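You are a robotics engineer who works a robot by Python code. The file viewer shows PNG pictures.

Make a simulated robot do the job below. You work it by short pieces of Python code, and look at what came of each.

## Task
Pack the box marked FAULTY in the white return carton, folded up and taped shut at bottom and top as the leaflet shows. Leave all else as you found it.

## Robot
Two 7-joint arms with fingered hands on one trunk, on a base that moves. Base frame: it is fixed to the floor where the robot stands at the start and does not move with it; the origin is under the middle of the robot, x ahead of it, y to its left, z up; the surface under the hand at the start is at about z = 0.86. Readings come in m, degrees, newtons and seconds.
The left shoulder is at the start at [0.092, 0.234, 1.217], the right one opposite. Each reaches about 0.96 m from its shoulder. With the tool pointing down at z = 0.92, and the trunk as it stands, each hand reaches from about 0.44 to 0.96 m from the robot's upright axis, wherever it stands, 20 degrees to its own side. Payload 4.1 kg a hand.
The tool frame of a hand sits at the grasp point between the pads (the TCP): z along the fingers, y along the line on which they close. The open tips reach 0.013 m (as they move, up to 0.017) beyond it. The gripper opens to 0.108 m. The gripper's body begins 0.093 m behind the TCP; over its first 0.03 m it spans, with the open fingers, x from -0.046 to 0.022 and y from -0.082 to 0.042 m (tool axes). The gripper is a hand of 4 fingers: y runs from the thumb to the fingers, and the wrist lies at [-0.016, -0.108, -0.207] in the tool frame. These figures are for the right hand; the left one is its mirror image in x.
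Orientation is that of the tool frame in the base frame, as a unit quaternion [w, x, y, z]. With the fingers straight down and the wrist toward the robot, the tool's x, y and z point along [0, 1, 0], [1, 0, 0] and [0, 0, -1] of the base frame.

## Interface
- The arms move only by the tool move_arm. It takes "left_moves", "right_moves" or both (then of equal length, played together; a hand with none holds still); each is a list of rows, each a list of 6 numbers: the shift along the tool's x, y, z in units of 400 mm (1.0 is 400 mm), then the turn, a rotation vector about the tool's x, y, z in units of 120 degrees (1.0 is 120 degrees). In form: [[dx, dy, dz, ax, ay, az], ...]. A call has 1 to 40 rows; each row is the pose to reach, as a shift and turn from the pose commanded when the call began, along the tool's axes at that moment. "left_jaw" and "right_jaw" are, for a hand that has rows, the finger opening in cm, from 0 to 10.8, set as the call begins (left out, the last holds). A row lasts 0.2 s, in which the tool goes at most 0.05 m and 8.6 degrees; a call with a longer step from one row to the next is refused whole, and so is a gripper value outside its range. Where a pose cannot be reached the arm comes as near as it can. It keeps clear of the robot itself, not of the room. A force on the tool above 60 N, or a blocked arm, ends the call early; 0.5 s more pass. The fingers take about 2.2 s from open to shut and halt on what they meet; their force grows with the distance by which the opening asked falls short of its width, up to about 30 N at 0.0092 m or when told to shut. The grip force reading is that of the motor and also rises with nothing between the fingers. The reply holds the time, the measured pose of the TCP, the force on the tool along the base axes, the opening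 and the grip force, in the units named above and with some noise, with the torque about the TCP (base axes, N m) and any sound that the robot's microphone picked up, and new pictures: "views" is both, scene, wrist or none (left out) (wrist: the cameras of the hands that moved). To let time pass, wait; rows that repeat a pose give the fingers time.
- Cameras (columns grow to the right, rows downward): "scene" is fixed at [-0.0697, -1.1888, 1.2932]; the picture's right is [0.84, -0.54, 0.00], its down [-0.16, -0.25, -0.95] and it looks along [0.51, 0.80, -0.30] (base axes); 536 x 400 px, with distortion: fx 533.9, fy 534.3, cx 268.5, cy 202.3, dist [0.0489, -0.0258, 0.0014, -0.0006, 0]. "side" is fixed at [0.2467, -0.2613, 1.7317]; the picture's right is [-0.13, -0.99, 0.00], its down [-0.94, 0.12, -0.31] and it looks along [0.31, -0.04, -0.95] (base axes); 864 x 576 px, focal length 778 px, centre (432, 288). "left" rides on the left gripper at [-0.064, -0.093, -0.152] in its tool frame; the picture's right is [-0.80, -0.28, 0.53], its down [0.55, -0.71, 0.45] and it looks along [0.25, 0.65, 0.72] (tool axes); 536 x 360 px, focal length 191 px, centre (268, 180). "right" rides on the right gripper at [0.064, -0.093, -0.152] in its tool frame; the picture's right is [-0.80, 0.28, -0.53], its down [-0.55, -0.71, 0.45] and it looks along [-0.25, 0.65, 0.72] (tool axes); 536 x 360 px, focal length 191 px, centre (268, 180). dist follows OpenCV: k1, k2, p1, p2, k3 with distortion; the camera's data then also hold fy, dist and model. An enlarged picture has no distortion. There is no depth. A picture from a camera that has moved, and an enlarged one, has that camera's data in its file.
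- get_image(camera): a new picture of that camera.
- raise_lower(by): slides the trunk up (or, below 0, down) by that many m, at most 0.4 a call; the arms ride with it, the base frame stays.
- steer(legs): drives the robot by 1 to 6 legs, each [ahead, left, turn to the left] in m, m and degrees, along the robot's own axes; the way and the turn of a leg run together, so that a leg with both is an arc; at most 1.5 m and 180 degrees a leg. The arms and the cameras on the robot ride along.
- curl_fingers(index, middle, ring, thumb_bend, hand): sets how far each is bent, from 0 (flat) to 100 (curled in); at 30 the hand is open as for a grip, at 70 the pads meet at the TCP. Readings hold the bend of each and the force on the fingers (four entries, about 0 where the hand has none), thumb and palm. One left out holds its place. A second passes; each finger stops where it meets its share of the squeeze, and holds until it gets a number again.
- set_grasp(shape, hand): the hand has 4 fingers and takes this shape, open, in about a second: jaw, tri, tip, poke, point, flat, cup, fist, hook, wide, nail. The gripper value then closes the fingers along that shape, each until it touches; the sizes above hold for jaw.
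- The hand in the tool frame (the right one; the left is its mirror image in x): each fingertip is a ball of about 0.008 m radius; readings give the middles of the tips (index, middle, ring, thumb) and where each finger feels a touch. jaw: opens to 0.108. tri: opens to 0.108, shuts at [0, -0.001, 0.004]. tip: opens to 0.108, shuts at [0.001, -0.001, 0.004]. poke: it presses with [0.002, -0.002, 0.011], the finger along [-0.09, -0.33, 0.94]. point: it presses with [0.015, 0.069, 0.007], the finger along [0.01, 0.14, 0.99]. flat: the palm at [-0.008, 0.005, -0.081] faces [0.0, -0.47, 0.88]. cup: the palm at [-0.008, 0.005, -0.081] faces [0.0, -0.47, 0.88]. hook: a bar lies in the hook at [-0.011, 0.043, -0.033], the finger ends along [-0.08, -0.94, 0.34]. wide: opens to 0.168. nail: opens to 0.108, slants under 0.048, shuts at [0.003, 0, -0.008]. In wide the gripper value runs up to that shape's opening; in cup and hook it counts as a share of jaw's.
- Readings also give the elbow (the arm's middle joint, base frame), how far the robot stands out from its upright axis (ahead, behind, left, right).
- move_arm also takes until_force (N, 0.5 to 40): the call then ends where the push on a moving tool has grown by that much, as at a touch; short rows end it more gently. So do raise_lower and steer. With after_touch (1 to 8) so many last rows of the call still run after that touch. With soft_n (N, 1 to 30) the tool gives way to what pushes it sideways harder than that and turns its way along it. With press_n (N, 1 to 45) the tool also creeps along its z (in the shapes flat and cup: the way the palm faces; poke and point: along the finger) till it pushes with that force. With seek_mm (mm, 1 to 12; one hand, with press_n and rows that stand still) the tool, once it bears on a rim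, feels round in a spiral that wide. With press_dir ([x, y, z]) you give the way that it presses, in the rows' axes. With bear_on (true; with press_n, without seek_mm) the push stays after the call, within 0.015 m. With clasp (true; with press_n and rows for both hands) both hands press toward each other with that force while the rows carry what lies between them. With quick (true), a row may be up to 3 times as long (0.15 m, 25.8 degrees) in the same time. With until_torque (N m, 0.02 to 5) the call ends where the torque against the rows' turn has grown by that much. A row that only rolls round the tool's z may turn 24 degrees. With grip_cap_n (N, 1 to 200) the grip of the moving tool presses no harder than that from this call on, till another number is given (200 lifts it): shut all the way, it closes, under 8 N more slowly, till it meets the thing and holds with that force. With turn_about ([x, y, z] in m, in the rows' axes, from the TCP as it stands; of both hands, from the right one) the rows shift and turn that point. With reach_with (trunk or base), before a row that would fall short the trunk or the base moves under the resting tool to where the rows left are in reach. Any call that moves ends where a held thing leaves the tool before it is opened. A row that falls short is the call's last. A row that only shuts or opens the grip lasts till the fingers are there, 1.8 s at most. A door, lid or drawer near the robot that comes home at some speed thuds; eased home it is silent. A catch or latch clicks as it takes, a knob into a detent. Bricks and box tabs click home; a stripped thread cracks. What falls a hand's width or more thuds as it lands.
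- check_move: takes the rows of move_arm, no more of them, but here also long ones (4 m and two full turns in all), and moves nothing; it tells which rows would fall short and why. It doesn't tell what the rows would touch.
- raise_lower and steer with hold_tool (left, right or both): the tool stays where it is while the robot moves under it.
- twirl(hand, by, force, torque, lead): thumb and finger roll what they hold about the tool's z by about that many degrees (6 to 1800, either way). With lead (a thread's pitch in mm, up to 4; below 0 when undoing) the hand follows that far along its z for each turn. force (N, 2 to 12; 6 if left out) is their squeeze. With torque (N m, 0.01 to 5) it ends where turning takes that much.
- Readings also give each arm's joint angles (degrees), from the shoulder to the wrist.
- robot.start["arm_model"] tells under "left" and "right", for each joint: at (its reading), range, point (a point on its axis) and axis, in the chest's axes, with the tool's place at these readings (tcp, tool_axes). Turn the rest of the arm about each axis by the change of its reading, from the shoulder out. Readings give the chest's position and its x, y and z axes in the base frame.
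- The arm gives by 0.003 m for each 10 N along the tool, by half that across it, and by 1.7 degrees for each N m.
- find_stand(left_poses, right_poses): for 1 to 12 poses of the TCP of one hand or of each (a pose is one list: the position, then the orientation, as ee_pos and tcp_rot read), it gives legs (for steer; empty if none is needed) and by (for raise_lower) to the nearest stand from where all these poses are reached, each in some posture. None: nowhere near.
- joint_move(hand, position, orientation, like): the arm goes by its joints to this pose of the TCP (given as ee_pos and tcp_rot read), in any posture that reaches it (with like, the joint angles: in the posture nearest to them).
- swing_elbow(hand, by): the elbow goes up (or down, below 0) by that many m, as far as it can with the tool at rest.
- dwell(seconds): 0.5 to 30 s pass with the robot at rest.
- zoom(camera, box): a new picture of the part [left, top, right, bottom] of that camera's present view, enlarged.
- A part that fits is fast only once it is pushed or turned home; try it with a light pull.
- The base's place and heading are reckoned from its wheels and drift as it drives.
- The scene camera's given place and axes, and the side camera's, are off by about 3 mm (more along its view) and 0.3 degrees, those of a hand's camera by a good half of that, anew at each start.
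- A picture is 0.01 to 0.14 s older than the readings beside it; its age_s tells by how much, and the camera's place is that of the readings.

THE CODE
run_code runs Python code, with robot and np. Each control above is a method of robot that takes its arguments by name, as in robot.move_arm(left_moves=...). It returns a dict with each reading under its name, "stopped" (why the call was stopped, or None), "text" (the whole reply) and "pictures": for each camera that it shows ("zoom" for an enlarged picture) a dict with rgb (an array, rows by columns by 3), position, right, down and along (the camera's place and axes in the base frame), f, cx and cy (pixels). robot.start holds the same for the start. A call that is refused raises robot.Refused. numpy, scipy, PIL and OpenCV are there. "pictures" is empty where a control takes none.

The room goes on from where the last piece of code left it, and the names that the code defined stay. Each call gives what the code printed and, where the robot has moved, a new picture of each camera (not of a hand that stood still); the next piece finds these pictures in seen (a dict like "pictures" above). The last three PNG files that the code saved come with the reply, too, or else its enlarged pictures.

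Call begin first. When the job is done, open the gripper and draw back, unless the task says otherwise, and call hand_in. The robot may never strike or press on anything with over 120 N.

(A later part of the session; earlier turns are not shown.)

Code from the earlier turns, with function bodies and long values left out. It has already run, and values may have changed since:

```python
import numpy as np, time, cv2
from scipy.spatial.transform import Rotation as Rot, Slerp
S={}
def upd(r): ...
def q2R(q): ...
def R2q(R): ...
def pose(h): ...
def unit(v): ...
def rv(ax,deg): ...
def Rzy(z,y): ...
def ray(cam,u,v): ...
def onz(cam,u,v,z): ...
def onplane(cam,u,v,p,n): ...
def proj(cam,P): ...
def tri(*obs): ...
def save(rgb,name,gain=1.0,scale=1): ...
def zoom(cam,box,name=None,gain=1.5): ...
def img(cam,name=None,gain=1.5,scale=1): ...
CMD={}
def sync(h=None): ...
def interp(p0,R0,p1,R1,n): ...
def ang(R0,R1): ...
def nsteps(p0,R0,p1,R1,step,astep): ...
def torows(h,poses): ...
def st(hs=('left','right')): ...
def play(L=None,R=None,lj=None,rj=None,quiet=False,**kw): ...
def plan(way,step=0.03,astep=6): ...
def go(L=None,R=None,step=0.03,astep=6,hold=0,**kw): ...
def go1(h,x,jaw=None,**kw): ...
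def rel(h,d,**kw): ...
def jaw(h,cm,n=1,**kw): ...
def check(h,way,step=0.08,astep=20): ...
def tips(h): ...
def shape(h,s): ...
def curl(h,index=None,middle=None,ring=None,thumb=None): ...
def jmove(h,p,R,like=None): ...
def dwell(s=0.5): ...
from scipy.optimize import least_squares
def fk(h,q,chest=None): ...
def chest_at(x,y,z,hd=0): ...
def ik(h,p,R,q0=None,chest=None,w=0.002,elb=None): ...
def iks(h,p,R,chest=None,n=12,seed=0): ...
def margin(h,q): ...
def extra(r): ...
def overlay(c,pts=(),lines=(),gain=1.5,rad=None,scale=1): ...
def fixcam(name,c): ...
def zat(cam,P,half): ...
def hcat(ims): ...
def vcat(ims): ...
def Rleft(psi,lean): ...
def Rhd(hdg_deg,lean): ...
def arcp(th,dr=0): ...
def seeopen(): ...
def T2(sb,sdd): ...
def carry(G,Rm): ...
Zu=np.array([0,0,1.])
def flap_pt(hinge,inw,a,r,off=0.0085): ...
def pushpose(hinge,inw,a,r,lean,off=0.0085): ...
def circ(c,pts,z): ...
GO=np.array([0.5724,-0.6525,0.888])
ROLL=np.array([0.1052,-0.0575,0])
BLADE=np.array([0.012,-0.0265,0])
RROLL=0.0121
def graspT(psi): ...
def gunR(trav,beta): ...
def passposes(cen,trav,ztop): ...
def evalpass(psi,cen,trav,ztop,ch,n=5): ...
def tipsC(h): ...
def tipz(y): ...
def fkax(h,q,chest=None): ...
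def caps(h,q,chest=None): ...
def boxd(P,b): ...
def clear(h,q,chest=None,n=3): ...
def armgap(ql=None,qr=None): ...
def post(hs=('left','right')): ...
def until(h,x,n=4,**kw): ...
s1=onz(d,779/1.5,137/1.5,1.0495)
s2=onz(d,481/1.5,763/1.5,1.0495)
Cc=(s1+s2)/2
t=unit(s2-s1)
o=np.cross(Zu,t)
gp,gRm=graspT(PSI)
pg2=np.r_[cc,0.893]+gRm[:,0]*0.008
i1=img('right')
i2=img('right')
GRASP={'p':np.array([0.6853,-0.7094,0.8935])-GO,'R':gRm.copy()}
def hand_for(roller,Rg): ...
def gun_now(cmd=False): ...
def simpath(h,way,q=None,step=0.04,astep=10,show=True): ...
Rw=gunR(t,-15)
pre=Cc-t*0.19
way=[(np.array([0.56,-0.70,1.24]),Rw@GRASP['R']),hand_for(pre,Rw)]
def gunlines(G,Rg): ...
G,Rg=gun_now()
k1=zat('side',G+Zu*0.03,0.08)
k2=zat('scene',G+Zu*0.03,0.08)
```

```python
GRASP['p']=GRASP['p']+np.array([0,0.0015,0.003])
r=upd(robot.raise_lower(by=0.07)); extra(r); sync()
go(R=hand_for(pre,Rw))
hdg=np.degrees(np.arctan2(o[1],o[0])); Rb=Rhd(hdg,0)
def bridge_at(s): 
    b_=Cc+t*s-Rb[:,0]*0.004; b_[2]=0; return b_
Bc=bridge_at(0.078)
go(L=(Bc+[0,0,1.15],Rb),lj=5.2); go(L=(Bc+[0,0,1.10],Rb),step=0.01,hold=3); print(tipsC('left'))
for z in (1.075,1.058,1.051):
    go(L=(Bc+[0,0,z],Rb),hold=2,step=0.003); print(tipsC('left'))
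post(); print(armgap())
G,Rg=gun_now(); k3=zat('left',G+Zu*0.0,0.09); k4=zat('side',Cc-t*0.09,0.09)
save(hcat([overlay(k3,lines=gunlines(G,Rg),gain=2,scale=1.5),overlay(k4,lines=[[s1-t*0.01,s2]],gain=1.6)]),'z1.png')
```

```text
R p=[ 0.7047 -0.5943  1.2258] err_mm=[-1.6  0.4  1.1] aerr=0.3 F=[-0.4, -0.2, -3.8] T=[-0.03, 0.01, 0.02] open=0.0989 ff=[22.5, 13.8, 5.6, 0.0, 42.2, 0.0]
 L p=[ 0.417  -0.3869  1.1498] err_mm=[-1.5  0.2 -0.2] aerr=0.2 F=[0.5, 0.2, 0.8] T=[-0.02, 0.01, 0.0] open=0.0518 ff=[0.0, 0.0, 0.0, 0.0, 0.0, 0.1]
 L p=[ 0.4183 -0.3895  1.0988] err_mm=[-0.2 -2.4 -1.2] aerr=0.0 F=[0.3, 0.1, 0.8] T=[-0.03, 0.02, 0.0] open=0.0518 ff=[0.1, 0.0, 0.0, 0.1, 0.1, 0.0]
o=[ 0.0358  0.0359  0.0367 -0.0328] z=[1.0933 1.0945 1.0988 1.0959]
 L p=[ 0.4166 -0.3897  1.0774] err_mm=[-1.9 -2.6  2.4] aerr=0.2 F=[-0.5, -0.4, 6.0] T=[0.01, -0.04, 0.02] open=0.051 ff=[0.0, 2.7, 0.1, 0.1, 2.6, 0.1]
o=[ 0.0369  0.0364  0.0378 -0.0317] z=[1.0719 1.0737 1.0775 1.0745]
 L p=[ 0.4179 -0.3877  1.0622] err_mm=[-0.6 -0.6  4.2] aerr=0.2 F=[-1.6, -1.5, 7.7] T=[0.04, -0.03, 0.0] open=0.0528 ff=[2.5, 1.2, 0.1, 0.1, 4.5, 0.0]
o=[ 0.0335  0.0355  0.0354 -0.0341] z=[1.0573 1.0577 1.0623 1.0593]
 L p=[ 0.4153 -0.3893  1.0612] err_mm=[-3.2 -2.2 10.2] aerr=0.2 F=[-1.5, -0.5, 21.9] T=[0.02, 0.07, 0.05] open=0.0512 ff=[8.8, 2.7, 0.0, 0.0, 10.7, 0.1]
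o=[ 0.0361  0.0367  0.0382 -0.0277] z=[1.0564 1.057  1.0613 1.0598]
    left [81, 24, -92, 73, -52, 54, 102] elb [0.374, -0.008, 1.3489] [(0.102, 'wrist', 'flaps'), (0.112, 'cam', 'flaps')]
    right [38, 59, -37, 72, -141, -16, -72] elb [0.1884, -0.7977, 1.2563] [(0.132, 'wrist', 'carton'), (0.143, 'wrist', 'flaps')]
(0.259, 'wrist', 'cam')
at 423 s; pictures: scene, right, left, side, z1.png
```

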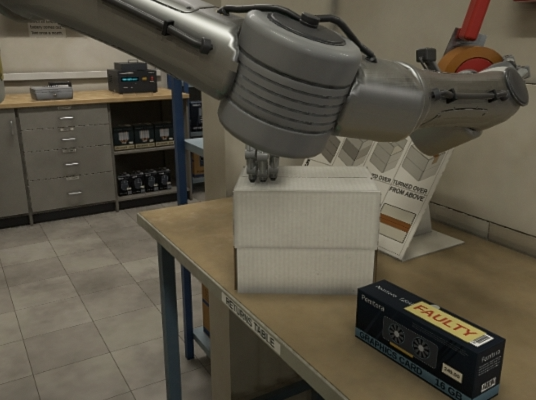

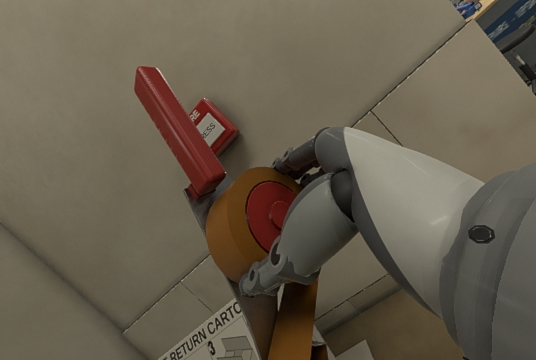

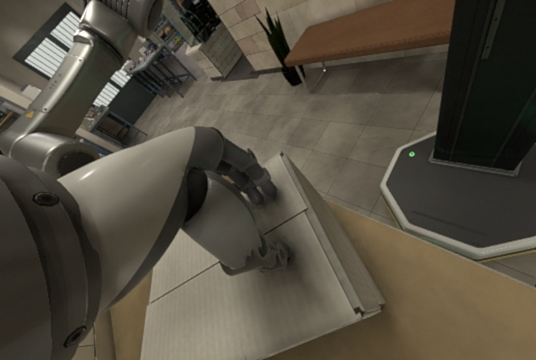

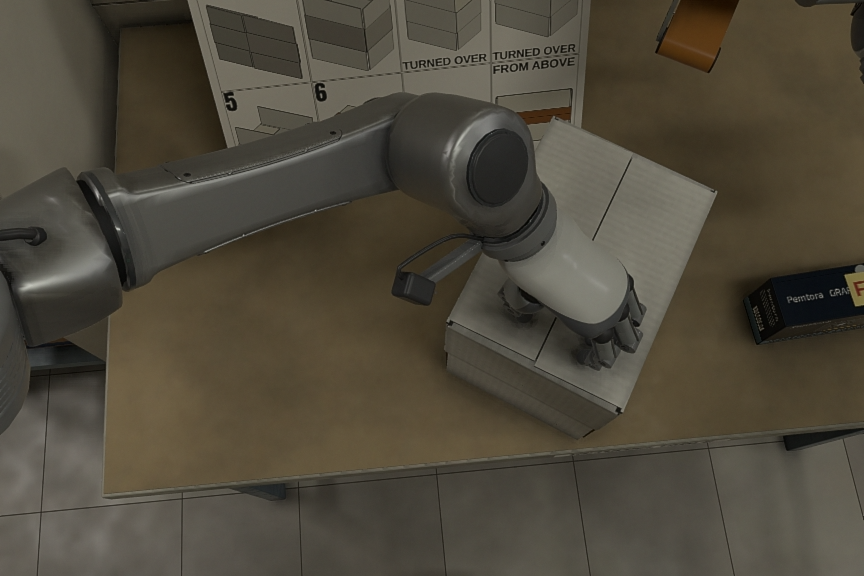

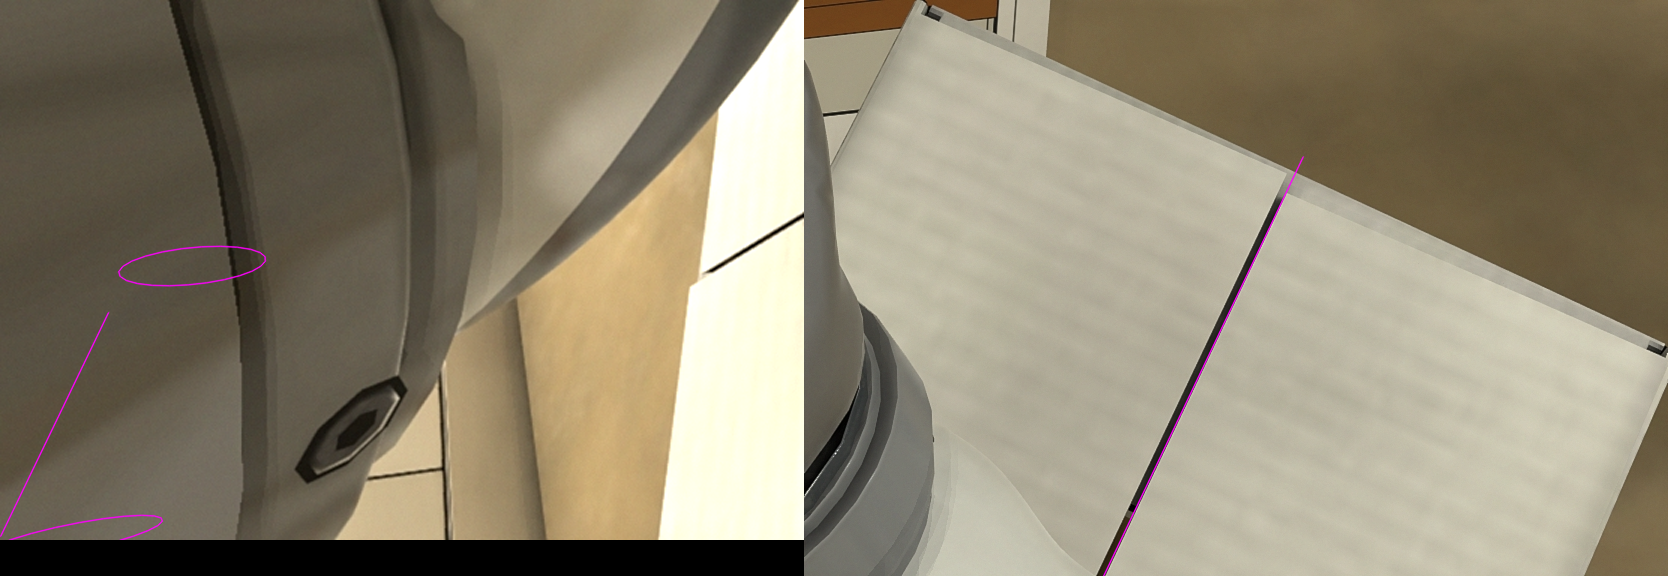

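```python
e1=onz(k4,1293-804,172,1.047); print('far wall',(e1-Cc)@t,(e1-Cc)@o, [(onz(k4,u-804,v,1.047)-Cc)@t for u,v in ((940,5),(1660,342))])
ZT=1.0495; SF=(e1-Cc)@t
def RP(s,z,lat=0): 
    p=Cc+t*s+o*lat; p[2]=z; return p
def gstate():
    G,Rg=gun_now(); b=np.degrees(np.arctan2(Rg[:,0]@t,Rg[2,0])); F=np.array(S['right_force'])+[0,0,3.9]
    print('   roller s=%.4f o=%.4f dz=%.4f beta=%.1f tilt=%.1f | F t=%.1f o=%.1f z=%.1f | L'%((G-Cc)@t,(G-Cc)@o,G[2]-ZT,b,np.degrees(np.arcsin(Rg[2,2])),F@t,F@o,F[2]),S['left_force'])
def gmove(pts,**kw):
    """pts: list of (s,dz,beta[,lat]); dense in roller space"""
    G,Rg=gun_now(cmd=True); cur=np.array([(G-Cc)@t,G[2]-ZT,np.degrees(np.arctan2(Rg[:,0]@t,Rg[2,0])),(G-Cc)@o]); out=[]
    step=kw.pop('step',0.006); astep=kw.pop('astep',3); hold=kw.pop('hold',1)
    for p in pts:
        p=np.array(list(p)+[LAT]*(4-len(p)),float); n=max(1,int(np.ceil(max(np.hypot(p[0]-cur[0],p[1]-cur[1])/step,abs(p[2]-cur[2])/astep))))
        for i in range(1,n+1):
            x=cur+(p-cur)*i/n; out.append(hand_for(RP(x[0],ZT+x[1],x[3]),gunR(t,x[2])))
        cur=p
    r=play(R=out+[out[-1]]*hold,quiet=True,**kw); gstate(); return r
LAT=0.0
gmove([(SF-0.04,0.03,-15),(SF-0.035,-0.052,-15)],step=0.012); post(['right'])
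r=upd(robot.swing_elbow(hand='right',by=0.08)); extra(r); post(['right']); gstate()
G,Rg=gun_now(); k1=zat('side',G+Zu*0.06,0.09); k2=zat('scene',G+Zu*0.03,0.1)
save(hcat([overlay(k1,lines=gunlines(G,Rg),gain=2),overlay(k2,lines=gunlines(G,Rg),gain=2,scale=1.45)]),'z1.png')
```

```text
far wall -0.12215493220203455 -0.0003496134294411463 [np.float64(-0.12504517181287067), np.float64(-0.1200306142123713)]
   roller s=-0.1570 o=0.0014 dz=-0.0508 beta=-14.8 tilt=-0.0 | F t=0.7 o=0.1 z=-0.4 | L [-1.4, 1.0, 20.7]
    right [32, 49, -39, 61, -143, -28, -78] elb [0.1805, -0.7644, 1.1887] [(0.051, 'wrist', 'carton'), (0.055, 'wrist', 'box')]
    right [51, 56, -87, 58, -97, -49, -93] elb [0.2351, -0.767, 1.2672] [(0.05, 'wrist', 'carton'), (0.055, 'wrist', 'box')]
   roller s=-0.1573 o=0.0010 dz=-0.0503 beta=-14.8 tilt=-0.1 | F t=-0.3 o=-0.1 z=-0.6 | L [-1.0, 0.6, 21.7]
at 428 s; pictures: scene, right, side, z1.png
```

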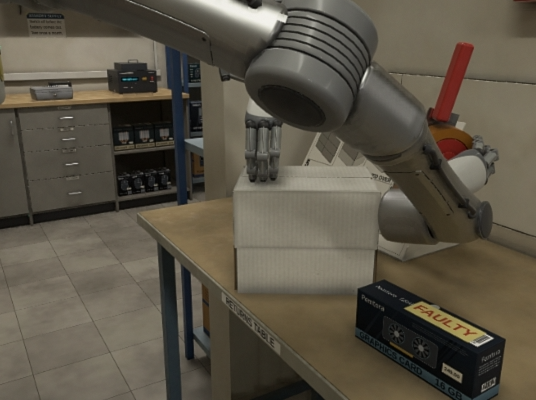

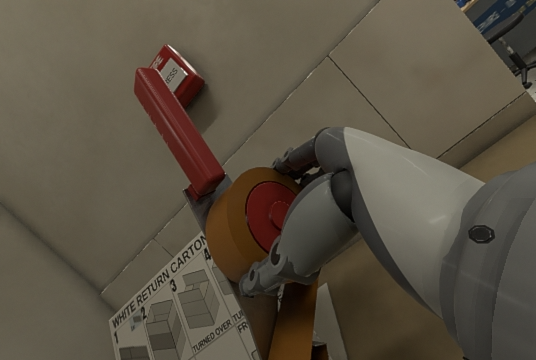

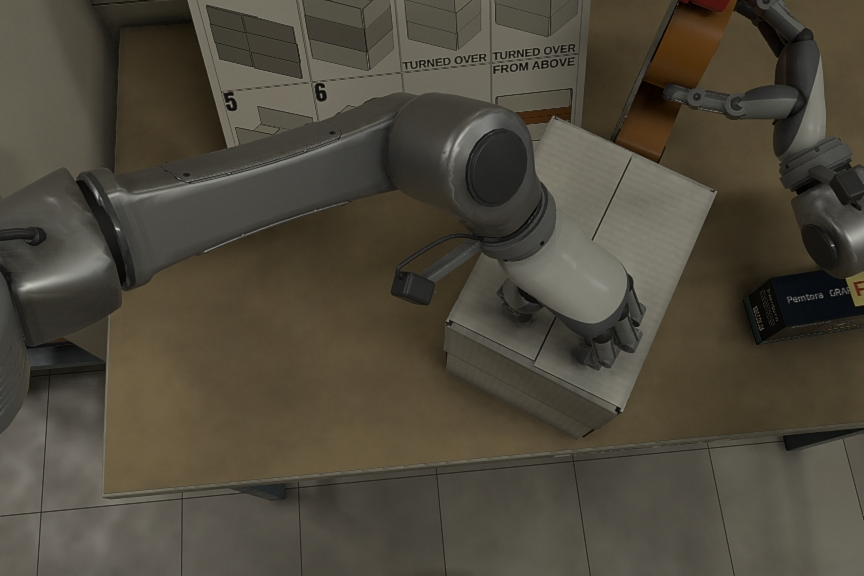

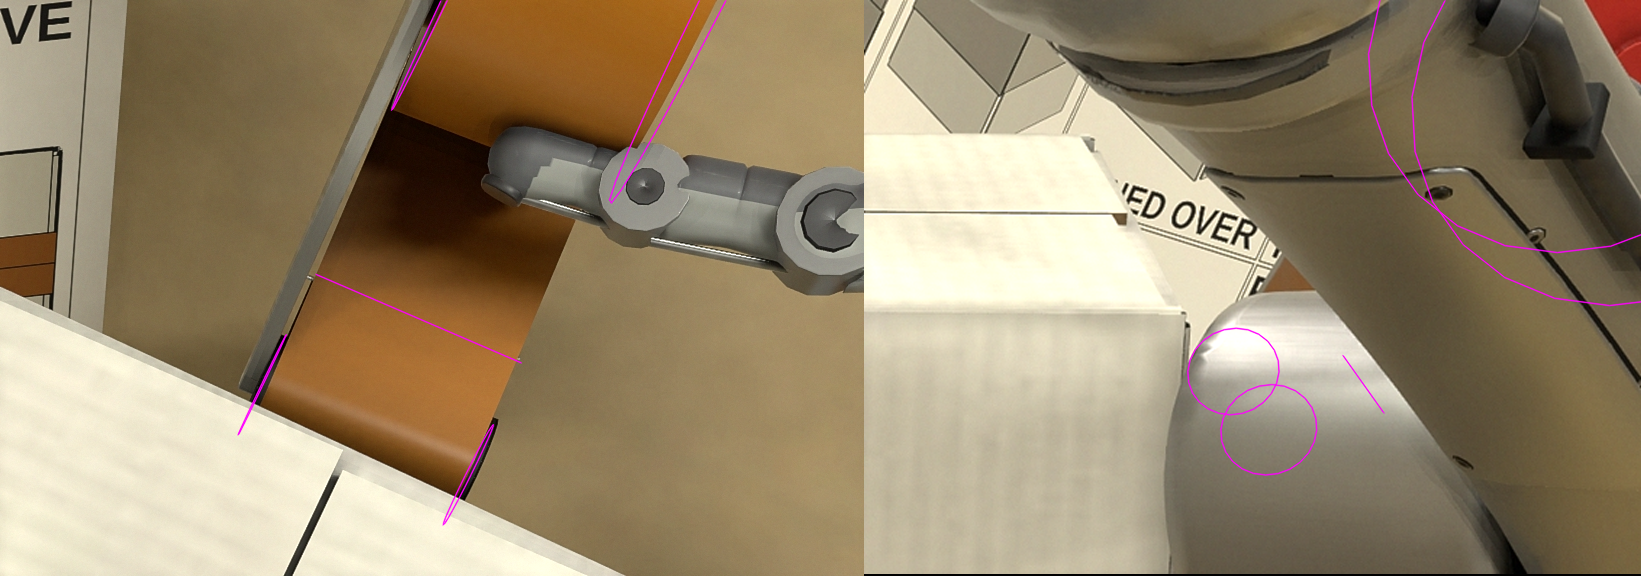

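```python
LAT=-0.001
r=gmove([(SF-0.002,-0.052,-15)],step=0.002,until_force=5,hold=0); dwell(0.6); gstate()
G,Rg=gun_now(); s_c=(G-Cc)@t
gmove([(s_c+0.002,-0.052,-15)],step=0.002,hold=3)
gmove([(s_c+0.002,-0.04,-15)],step=0.003,hold=2)
gmove([(s_c+0.002,-0.028,-15)],step=0.003,hold=2)
def look(extra_cam='left'):
    G,Rg=gun_now(); k1=zat('side',G+Zu*0.02,0.08); k2=zat('scene',G+Zu*0.0,0.1); k3=zat(extra_cam,G,0.1)
    save(hcat([overlay(k1,gain=1.8),overlay(k2,gain=1.8,scale=1.2),overlay(k3,gain=1.8,scale=1.2)]),'z1.png')
look('right')
```

```text
!! heard: rip | stopped in row 14 (right hand): the force on the tool changed by as much as was asked; the commanded pose now lies on the row's line, as far along as the tool got
   roller s=-0.1372 o=-0.0005 dz=-0.0517 beta=-14.2 tilt=0.0 | F t=-1.3 o=0.3 z=-0.7 | L [-0.7, -0.9, 5.0]
   roller s=-0.1368 o=-0.0003 dz=-0.0511 beta=-14.7 tilt=0.1 | F t=-2.2 o=-0.1 z=0.1 | L [-0.5, 0.3, 7.5]
   roller s=-0.1374 o=-0.0003 dz=-0.0529 beta=-15.3 tilt=-0.2 | F t=-5.7 o=1.6 z=0.5 | L [-1.4, -0.2, 5.7]
   roller s=-0.1366 o=-0.0021 dz=-0.0402 beta=-15.0 tilt=-0.1 | F t=-3.9 o=-0.5 z=-0.4 | L [-1.1, 1.5, 6.8]
  !! heard: rip
   roller s=-0.1357 o=-0.0014 dz=-0.0281 beta=-15.2 tilt=-0.3 | F t=-3.5 o=-1.2 z=-1.3 | L [-2.0, 0.3, 4.6]
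at 437 s; pictures: scene, right, side
```

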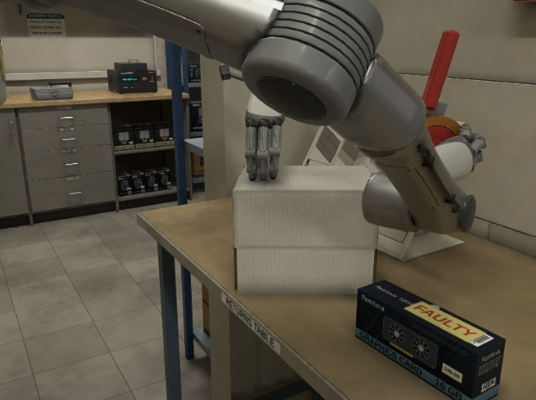

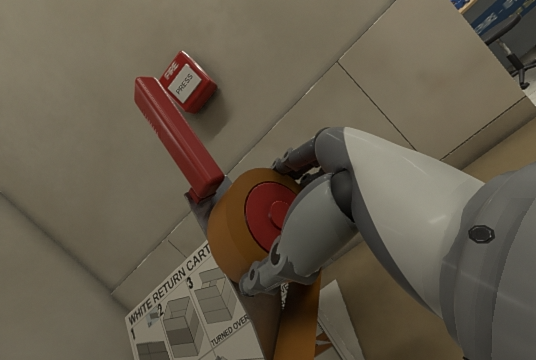

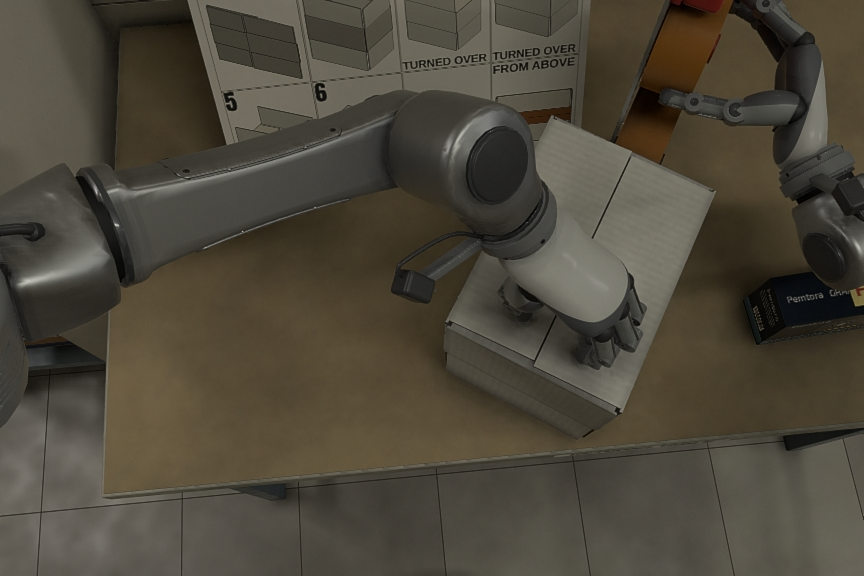

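```python
sync('left')
r=go(L=(None,None),hold=8,press_n=20,bear_on=True); print(tipsC('left')); gstate()
def gview(extra_cam='right',name='g1.png'):
    G,Rg=gun_now(); k1=zat('side',G+Zu*0.02,0.08); k2=zat('scene',G+Zu*0.0,0.1); k3=zat(extra_cam,G+Zu*0.02,0.08)
    save(hcat([overlay(k1,gain=1.8,scale=0.8),overlay(k2,gain=1.8,scale=1.1),overlay(k3,gain=1.8,scale=1.1)]),name)
gview('left')
```

```text
L p=[ 0.4162 -0.3915  1.061 ] err_mm=[0. 0. 0.] aerr=0.0 F=[-2.7, -0.5, 18.3] T=[0.13, 0.02, -0.04] open=0.052 ff=[6.8, 1.7, 0.0, 0.0, 10.1, 0.0]
o=[ 0.0374  0.038   0.0395 -0.0285] z=[1.0563 1.0568 1.0611 1.0586]
   roller s=-0.1359 o=-0.0011 dz=-0.0278 beta=-15.1 tilt=-0.4 | F t=-5.3 o=-0.0 z=0.1 | L [-2.7, -0.5, 18.3]
at 440 s; pictures: scene, side, g1.png
```

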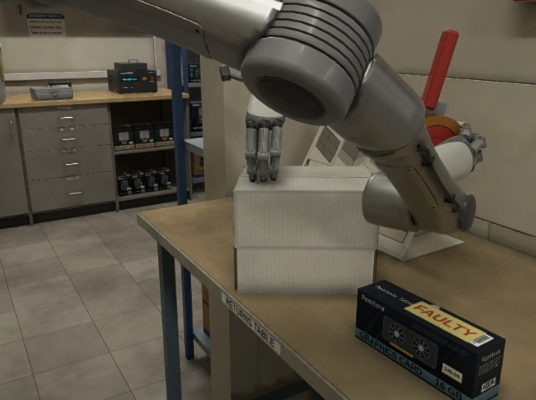

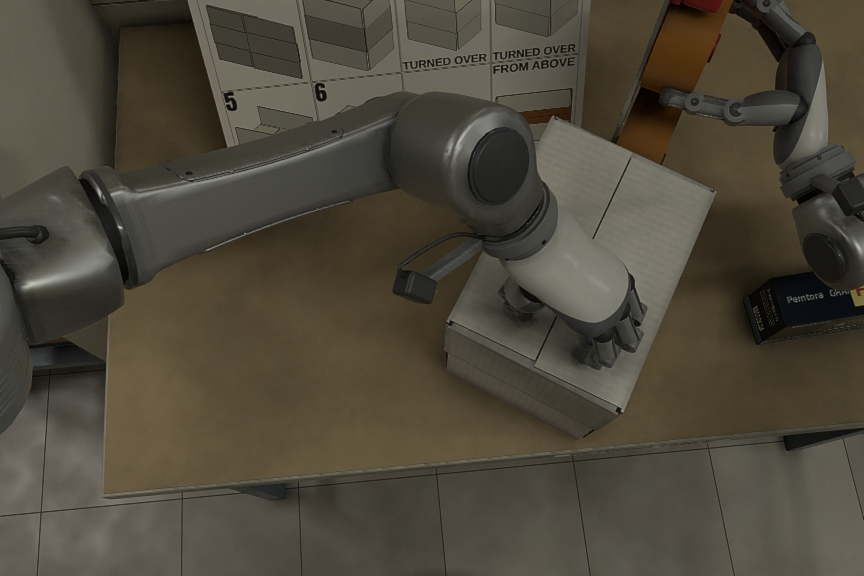

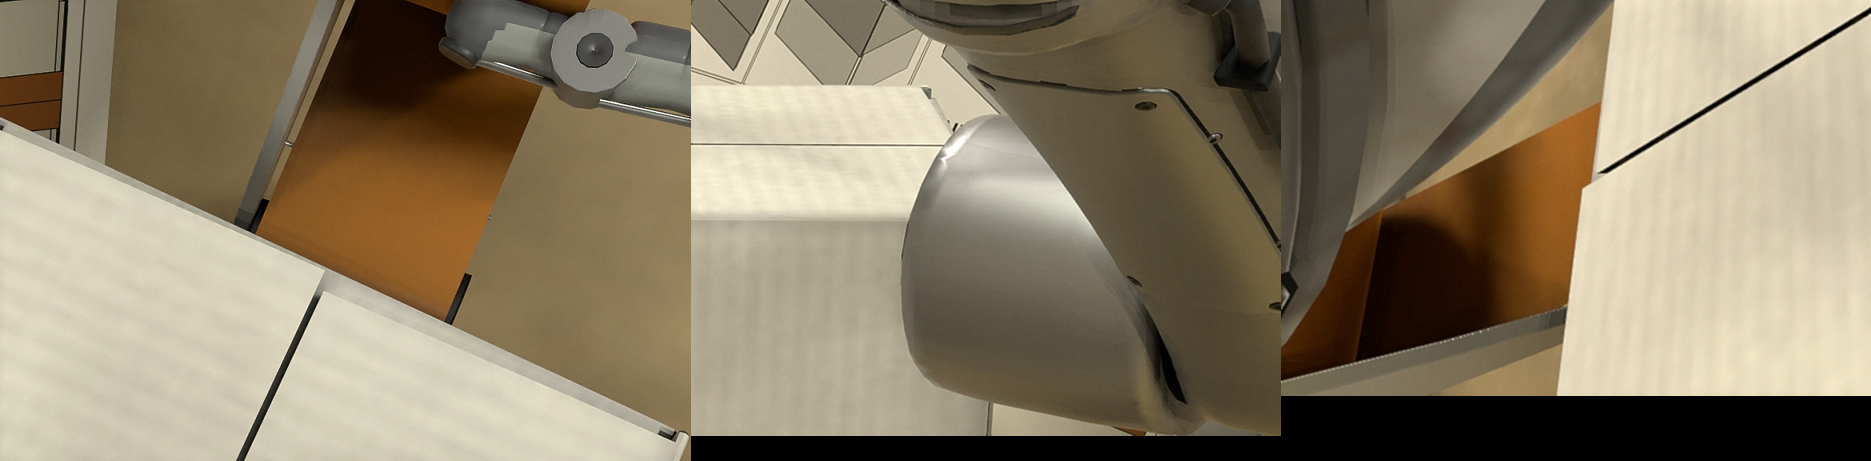

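```python
s0=s_c+0.002   # pressed position on the wall
gmove([(s0,-0.006,-14)],step=0.003)
cx=s0+0.0125; cz=-0.003
for a in (25,50,75,90):
    gmove([(cx-0.0125*np.cos(np.radians(a))+0.002*a/90,cz+0.0128*np.sin(np.radians(a)),-14+4*a/90)],step=0.002)
gmove([(-0.105,0.0098,-8)],step=0.003,hold=2)
gmove([(-0.085,0.0098,-5)],step=0.003,hold=2)
gview('left')
```

```text
!! heard: rip
   roller s=-0.1350 o=-0.0005 dz=-0.0057 beta=-14.1 tilt=0.1 | F t=-3.3 o=1.0 z=0.5 | L [-0.6, 1.0, 19.7]
  !! heard: rip
   roller s=-0.1333 o=-0.0012 dz=0.0033 beta=-13.4 tilt=-0.2 | F t=-1.7 o=0.8 z=2.3 | L [-0.9, 0.6, 18.8]
   roller s=-0.1292 o=-0.0002 dz=0.0059 beta=-12.3 tilt=-0.2 | F t=-2.7 o=0.2 z=1.2 | L [0.0, 1.3, 20.1]
   roller s=-0.1207 o=-0.0027 dz=0.0121 beta=-12.0 tilt=-0.2 | F t=-1.6 o=-1.1 z=4.0 | L [-0.4, 1.0, 19.9]
   roller s=-0.1177 o=-0.0014 dz=0.0124 beta=-11.5 tilt=-0.4 | F t=0.2 o=0.5 z=2.6 | L [-0.7, 0.2, 19.7]
   roller s=-0.1026 o=-0.0018 dz=0.0125 beta=-9.4 tilt=-0.3 | F t=-0.3 o=-0.2 z=2.4 | L [-0.4, 1.1, 20.1]
  !! heard: rip
   roller s=-0.0825 o=-0.0019 dz=0.0122 beta=-6.3 tilt=-0.2 | F t=-0.6 o=-0.3 z=3.0 | L [-0.2, 0.7, 20.1]
at 452 s; pictures: scene, right, side, g1.png
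```

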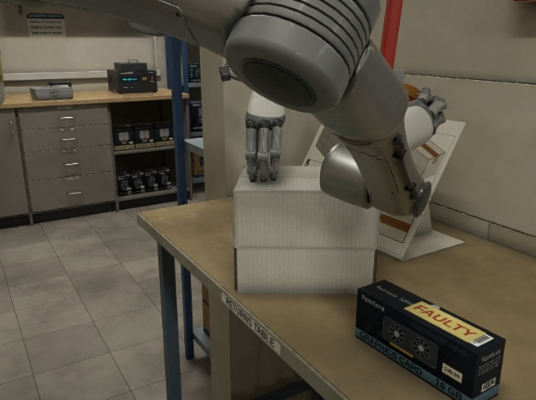

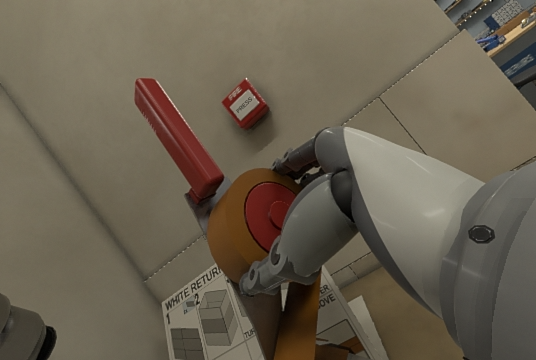

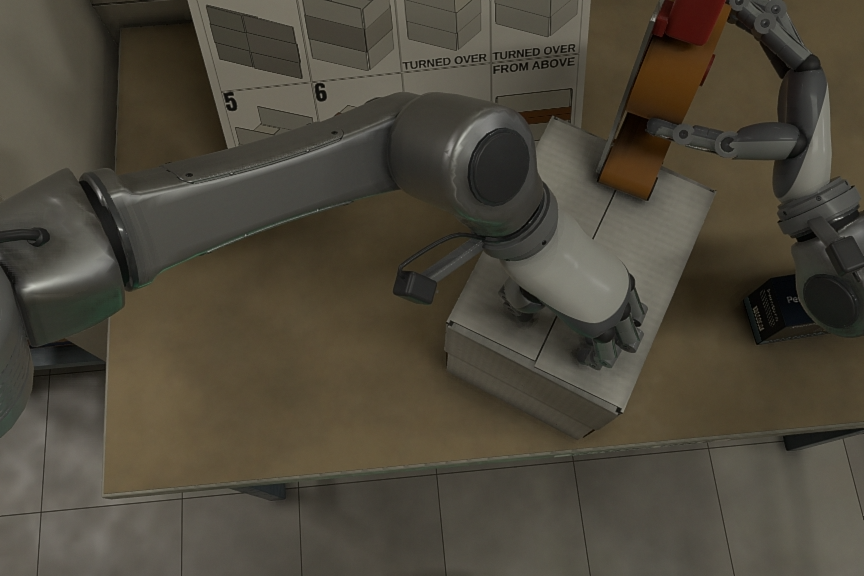

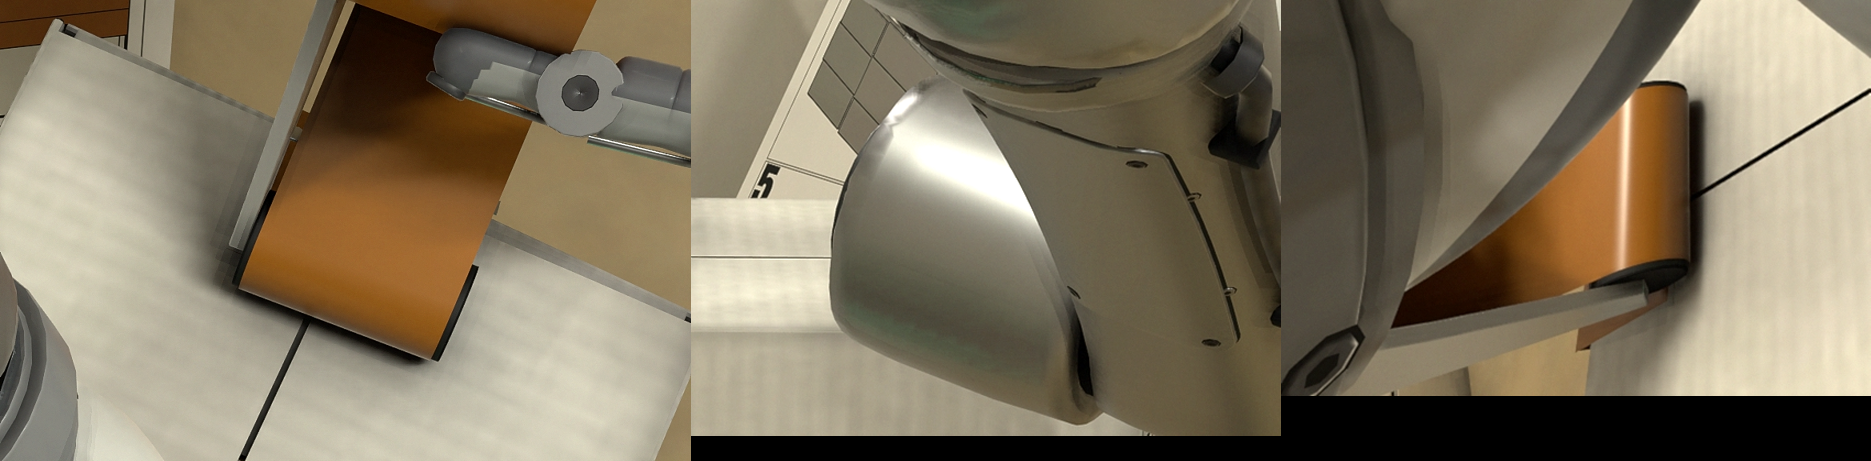

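```python
G,Rg=gun_now(); k1=zat('side',G+Zu*0.0,0.06); k3=zat('left',G,0.06)
LL=gunlines(G,Rg)+[[RP(-0.12,ZT),RP(0.0,ZT)]]
save(hcat([overlay(k1,lines=LL,gain=1.8),overlay(k3,lines=LL,gain=1.8,scale=1.6)]),'g1.png')
print(proj(k1,G), k1['f']/np.linalg.norm(G-k1['position']))
```

```text
[436.9694 289.4577] 6064.227311369592
at 452 s; pictures: g1.png
```

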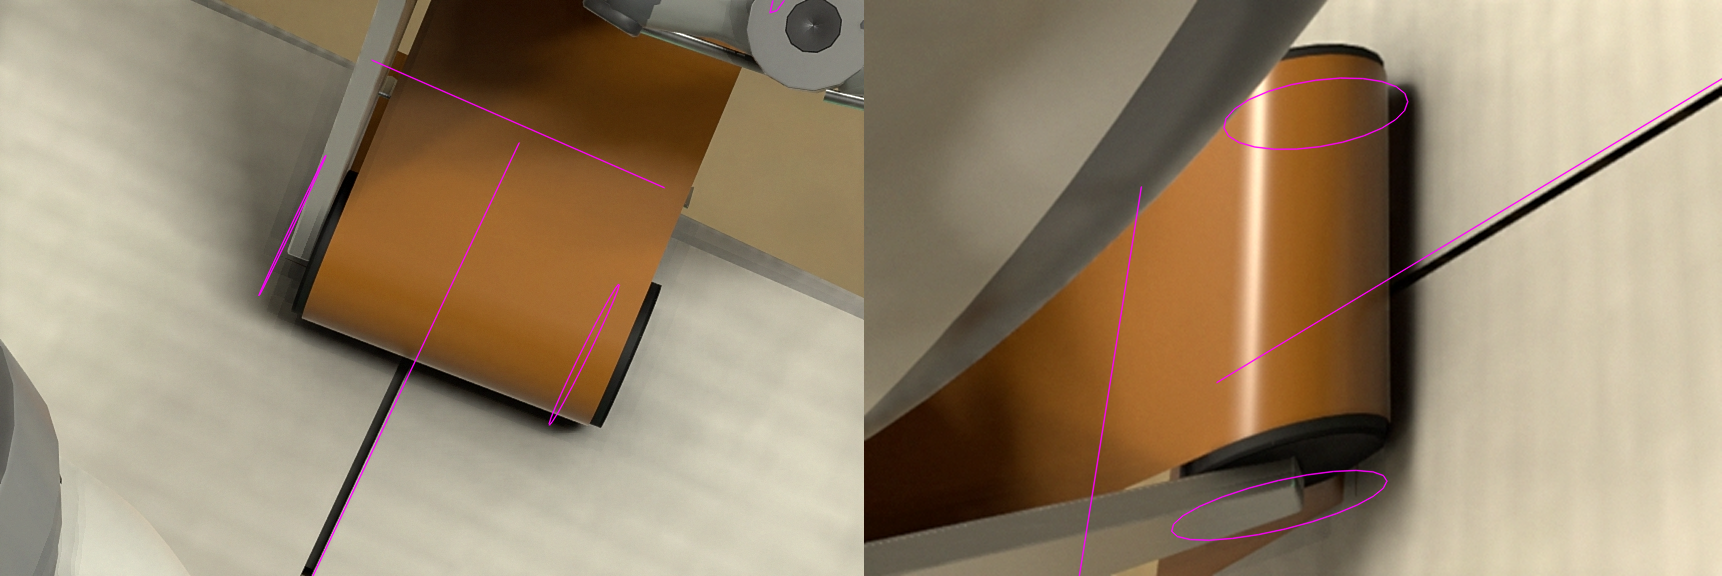

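```python
h6=r'''
def handle_px(c):
    im=c['rgb'].astype(int); R_,G_,B_=im[...,0],im[...,1],im[...,2]
    m=((R_>2.2*G_)&(R_>2.0*B_)&(R_>40)).astype(np.uint8); m[175:]=0; m[:,232:]=0
    m=cv2.morphologyEx(m,cv2.MORPH_OPEN,np.ones((3,3),np.uint8))
    n,l,stt,ce=cv2.connectedComponentsWithStats(m); k=1+np.argmax(stt[1:,4]); v,u=np.nonzero(l==k)
    s=-(0.5*u+0.866*v); sel=s>s.max()-14; lat=(0.866*u-0.5*v)[sel]; smax=np.sort(s)[-15:].mean(); la=(np.percentile(lat,2)+np.percentile(lat,98))/2
    return np.array([-0.5*smax+0.866*la,-0.866*smax-0.5*la])
CAMT={'position':np.array([0.064,-0.093,-0.152]),'right':unit([-0.80,0.28,-0.53]),'down':unit([-0.55,-0.71,0.45]),'along':unit([-0.25,0.65,0.72]),'f':191,'cx':268,'cy':180}
PIV=np.array([-0.008,0,-0.006]); HEND=np.array([0.293,-0.0275,0.008])
def slip(c=None,apply=False):
    c=c or img('right'); dpx=handle_px(c)-HREF
    e0=G0R['R'].T@(HEND-G0R['p']); p0=proj(CAMT,e0)
    Rs=lambda x: Rot.from_rotvec([0,x[0],x[1]]).as_matrix()
    x=least_squares(lambda x: proj(CAMT,PIV+Rs(x)@(e0-PIV))-p0-dpx,[0,0]).x
    Rgt=Rs(x)@G0R['R'].T; pgt=PIV+Rs(x)@(-G0R['R'].T@G0R['p']-PIV)
    new={'R':Rgt.T,'p':-Rgt.T@pgt}
    p,R=pose('right'); Gt=p+R@pgt; Rg=R@Rgt
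    print('   slip px',dpx.round(1),'ry,rz',np.degrees(x).round(1),'true roller s=%.4f o=%.4f dz=%.4f tilt=%.1f yaw=%.1f'%((Gt-Cc)@t,(Gt-Cc)@o,Gt[2]-ZT,np.degrees(np.arcsin(Rg[2,2])),np.degrees(np.arcsin(Rg[:,2]@t))))
    if apply: GRASP.update(new)
    return new
'''
open('helpers6.py','w').write(h6); exec(h6)
HREF=handle_px(i2); G0R={k:v.copy() for k,v in GRASP.items()}; print(HREF,handle_px(i1),proj(CAMT,G0R['R'].T@(HEND-G0R['p'])))
new=slip()
p,R=pose('right'); Rg=R@new['R'].T; G=p-Rg@new['p']
LL=gunlines(G,Rg)+[[RP(-0.12,ZT),RP(0.0,ZT)]]
save(hcat([overlay(k1,lines=LL,gain=1.8),overlay(k3,lines=LL,gain=1.8,scale=1.6)]),'g1.png')
```

```text
[141.5719  65.1038] [141.4737  66.1605] [143.8157  75.4372]
   slip px [ 5.9 13.3] ry,rz [-5.3  1.8] true roller s=-0.0798 o=0.0038 dz=0.0134 tilt=4.7 yaw=1.9
at 452 s; pictures: g1.png
```

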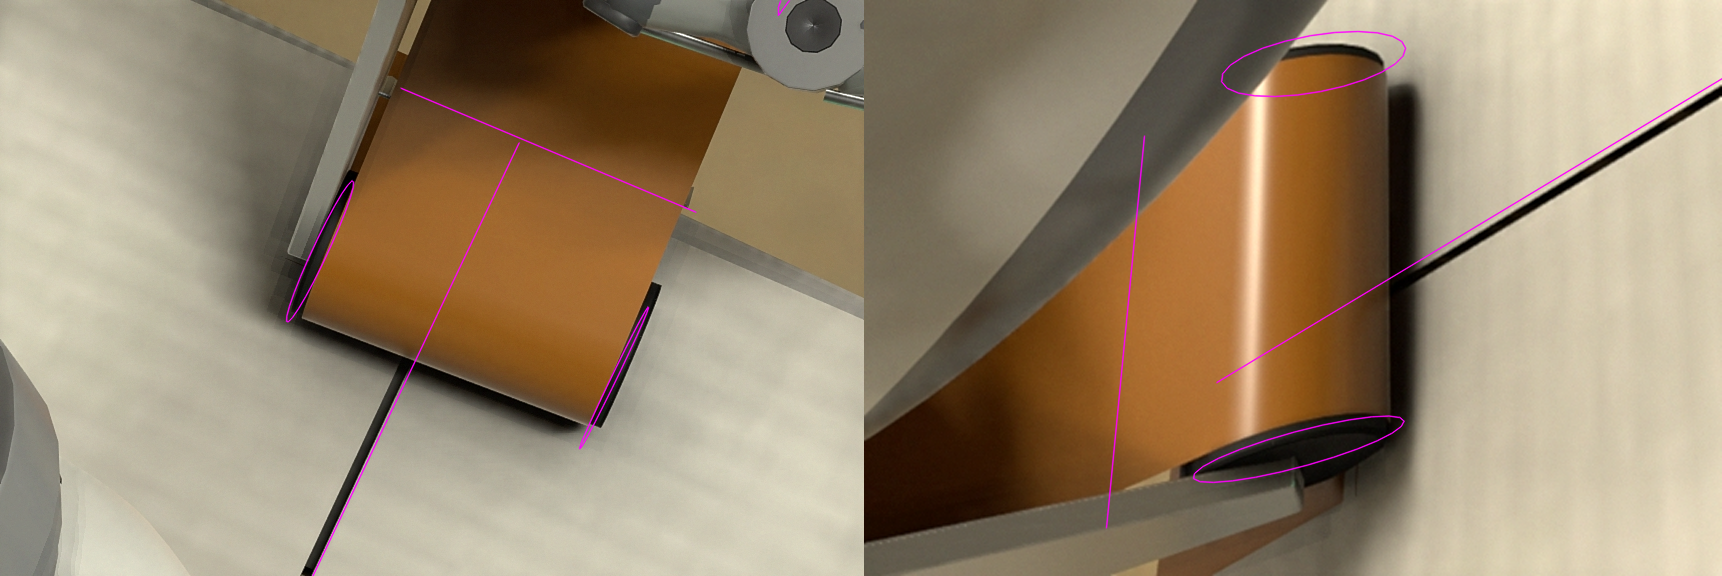

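```python
_s=open('helpers6.py').read().replace("    Rgt=Rs(x)@","    x[1]-=0.28*abs(x[0])*(1 if x[0]<0 else -1)\n    Rgt=Rs(x)@"); open('helpers6.py','w').write(_s); exec(_s)
slip(apply=True)
go(R=hand_for(RP(-0.078,ZT+0.0095,0.002),gunR(t,-5)),astep=1.2,step=0.002,hold=2,quiet=True); gstate(); slip()
LAT=-0.001
gmove([(-0.05,0.009,-2)],step=0.003,hold=2); slip()
gmove([(-0.02,0.009,0)],step=0.003,hold=2); slip(); print(armgap()); post()
gview('left')
```

```text
slip px [ 5.9 13.3] ry,rz [-5.3  0.3] true roller s=-0.0824 o=0.0039 dz=0.0116 tilt=4.6 yaw=2.0
   roller s=-0.0759 o=0.0038 dz=0.0118 beta=-6.1 tilt=0.3 | F t=-0.3 o=-0.4 z=1.3 | L [-0.6, 0.0, 20.0]
   slip px [ 5.2 15.2] ry,rz [-6.  -0.1] true roller s=-0.0768 o=0.0045 dz=0.0111 tilt=0.9 yaw=0.1
   roller s=-0.0468 o=-0.0018 dz=0.0121 beta=-3.1 tilt=0.1 | F t=0.6 o=0.4 z=2.7 | L [-0.6, 0.2, 20.0]
   slip px [ 6.  16.3] ry,rz [-6.4 -0. ] true roller s=-0.0476 o=-0.0006 dz=0.0115 tilt=1.1 yaw=0.6
   roller s=-0.0185 o=-0.0015 dz=0.0115 beta=-0.8 tilt=-0.1 | F t=-1.4 o=-0.7 z=1.4 | L [-0.3, 1.6, 19.6]
   slip px [ 6.1 17.2] ry,rz [-6.8 -0.1] true roller s=-0.0195 o=0.0002 dz=0.0107 tilt=1.2 yaw=0.7
(0.179, 'wrist', 'cam')
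    left [81, 23, -92, 73, -52, 54, 102] elb [0.3739, -0.0049, 1.3493] [(0.1, 'wrist', 'flaps'), (0.111, 'cam', 'flaps')]
    right [42, 65, -79, 92, -91, -59, -129] elb [0.1808, -0.8142, 1.2761] [(0.056, 'wrist', 'carton'), (0.079, 'j6', 'box')]
at 460 s; pictures: scene, right, side, g1.png
```

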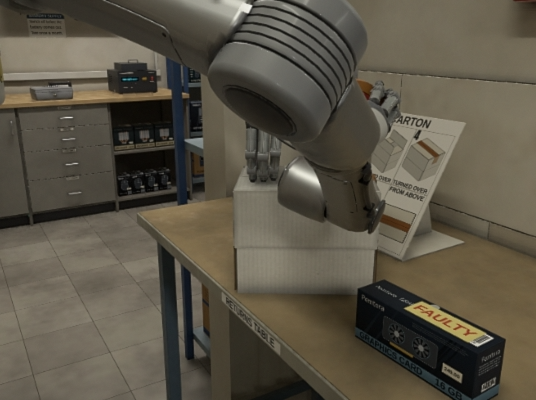

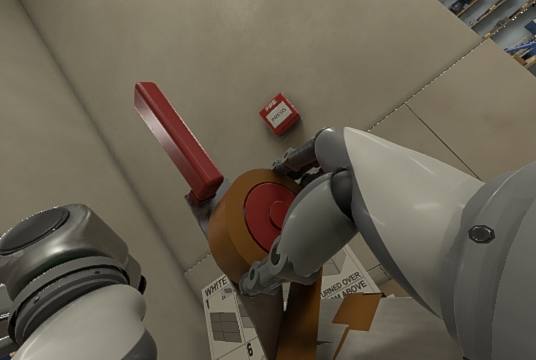

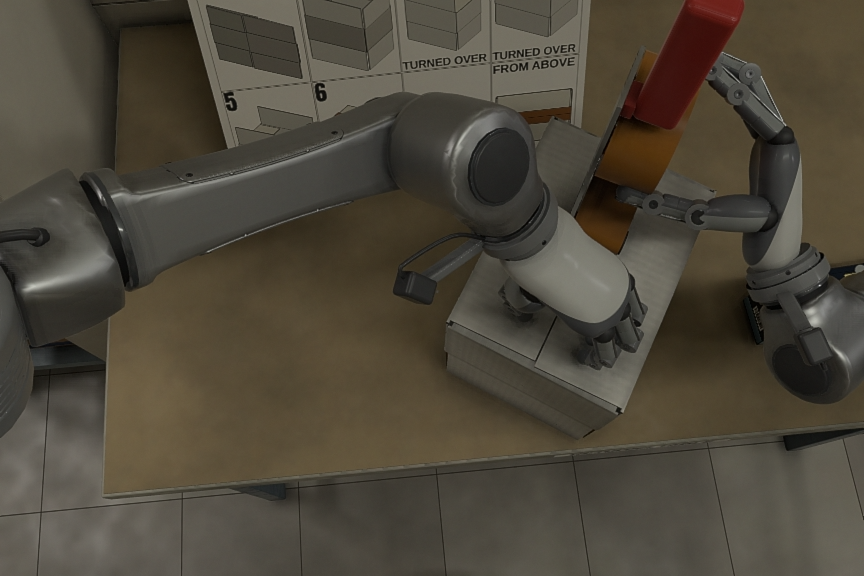

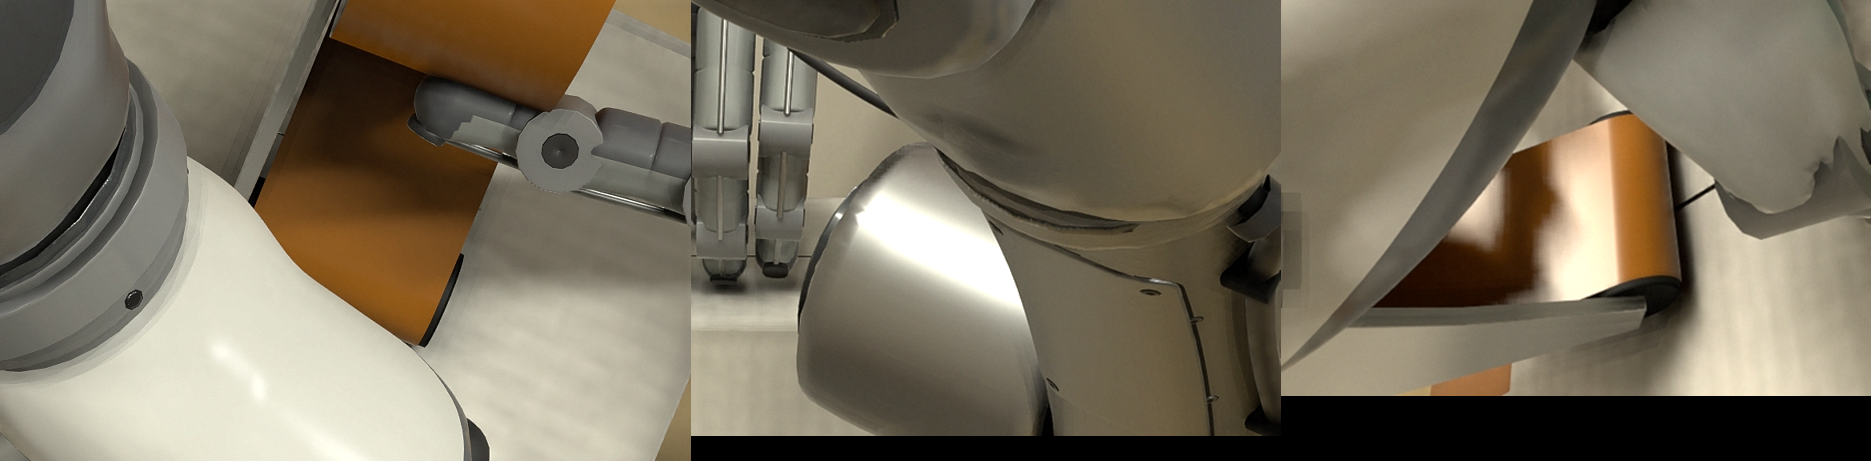

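```python
za=zoom('right',[280,260,430,360]); zb=zat('left',RP(-0.08,ZT),0.07)
save(hcat([overlay(za,gain=2,scale=1.7),overlay(zb,gain=1.6,scale=1.7)]),'g1.png')
for u,v in ((352,294),(383,294),(368,330),(334,322),(333,358)): 
    P=onz(seen['right'],u,v,ZT); print((P-Cc)@t,(P-Cc)@o)
```

```text
-0.12451683847443847 -0.010585282740199733
-0.12145091156432658 0.0287356921830707
-0.08240364951993534 0.026610779952591986
-0.08767290723056156 -0.016192955203116807
-0.05423666402244653 0.00320606994730597
at 460 s; pictures: g1.png
```

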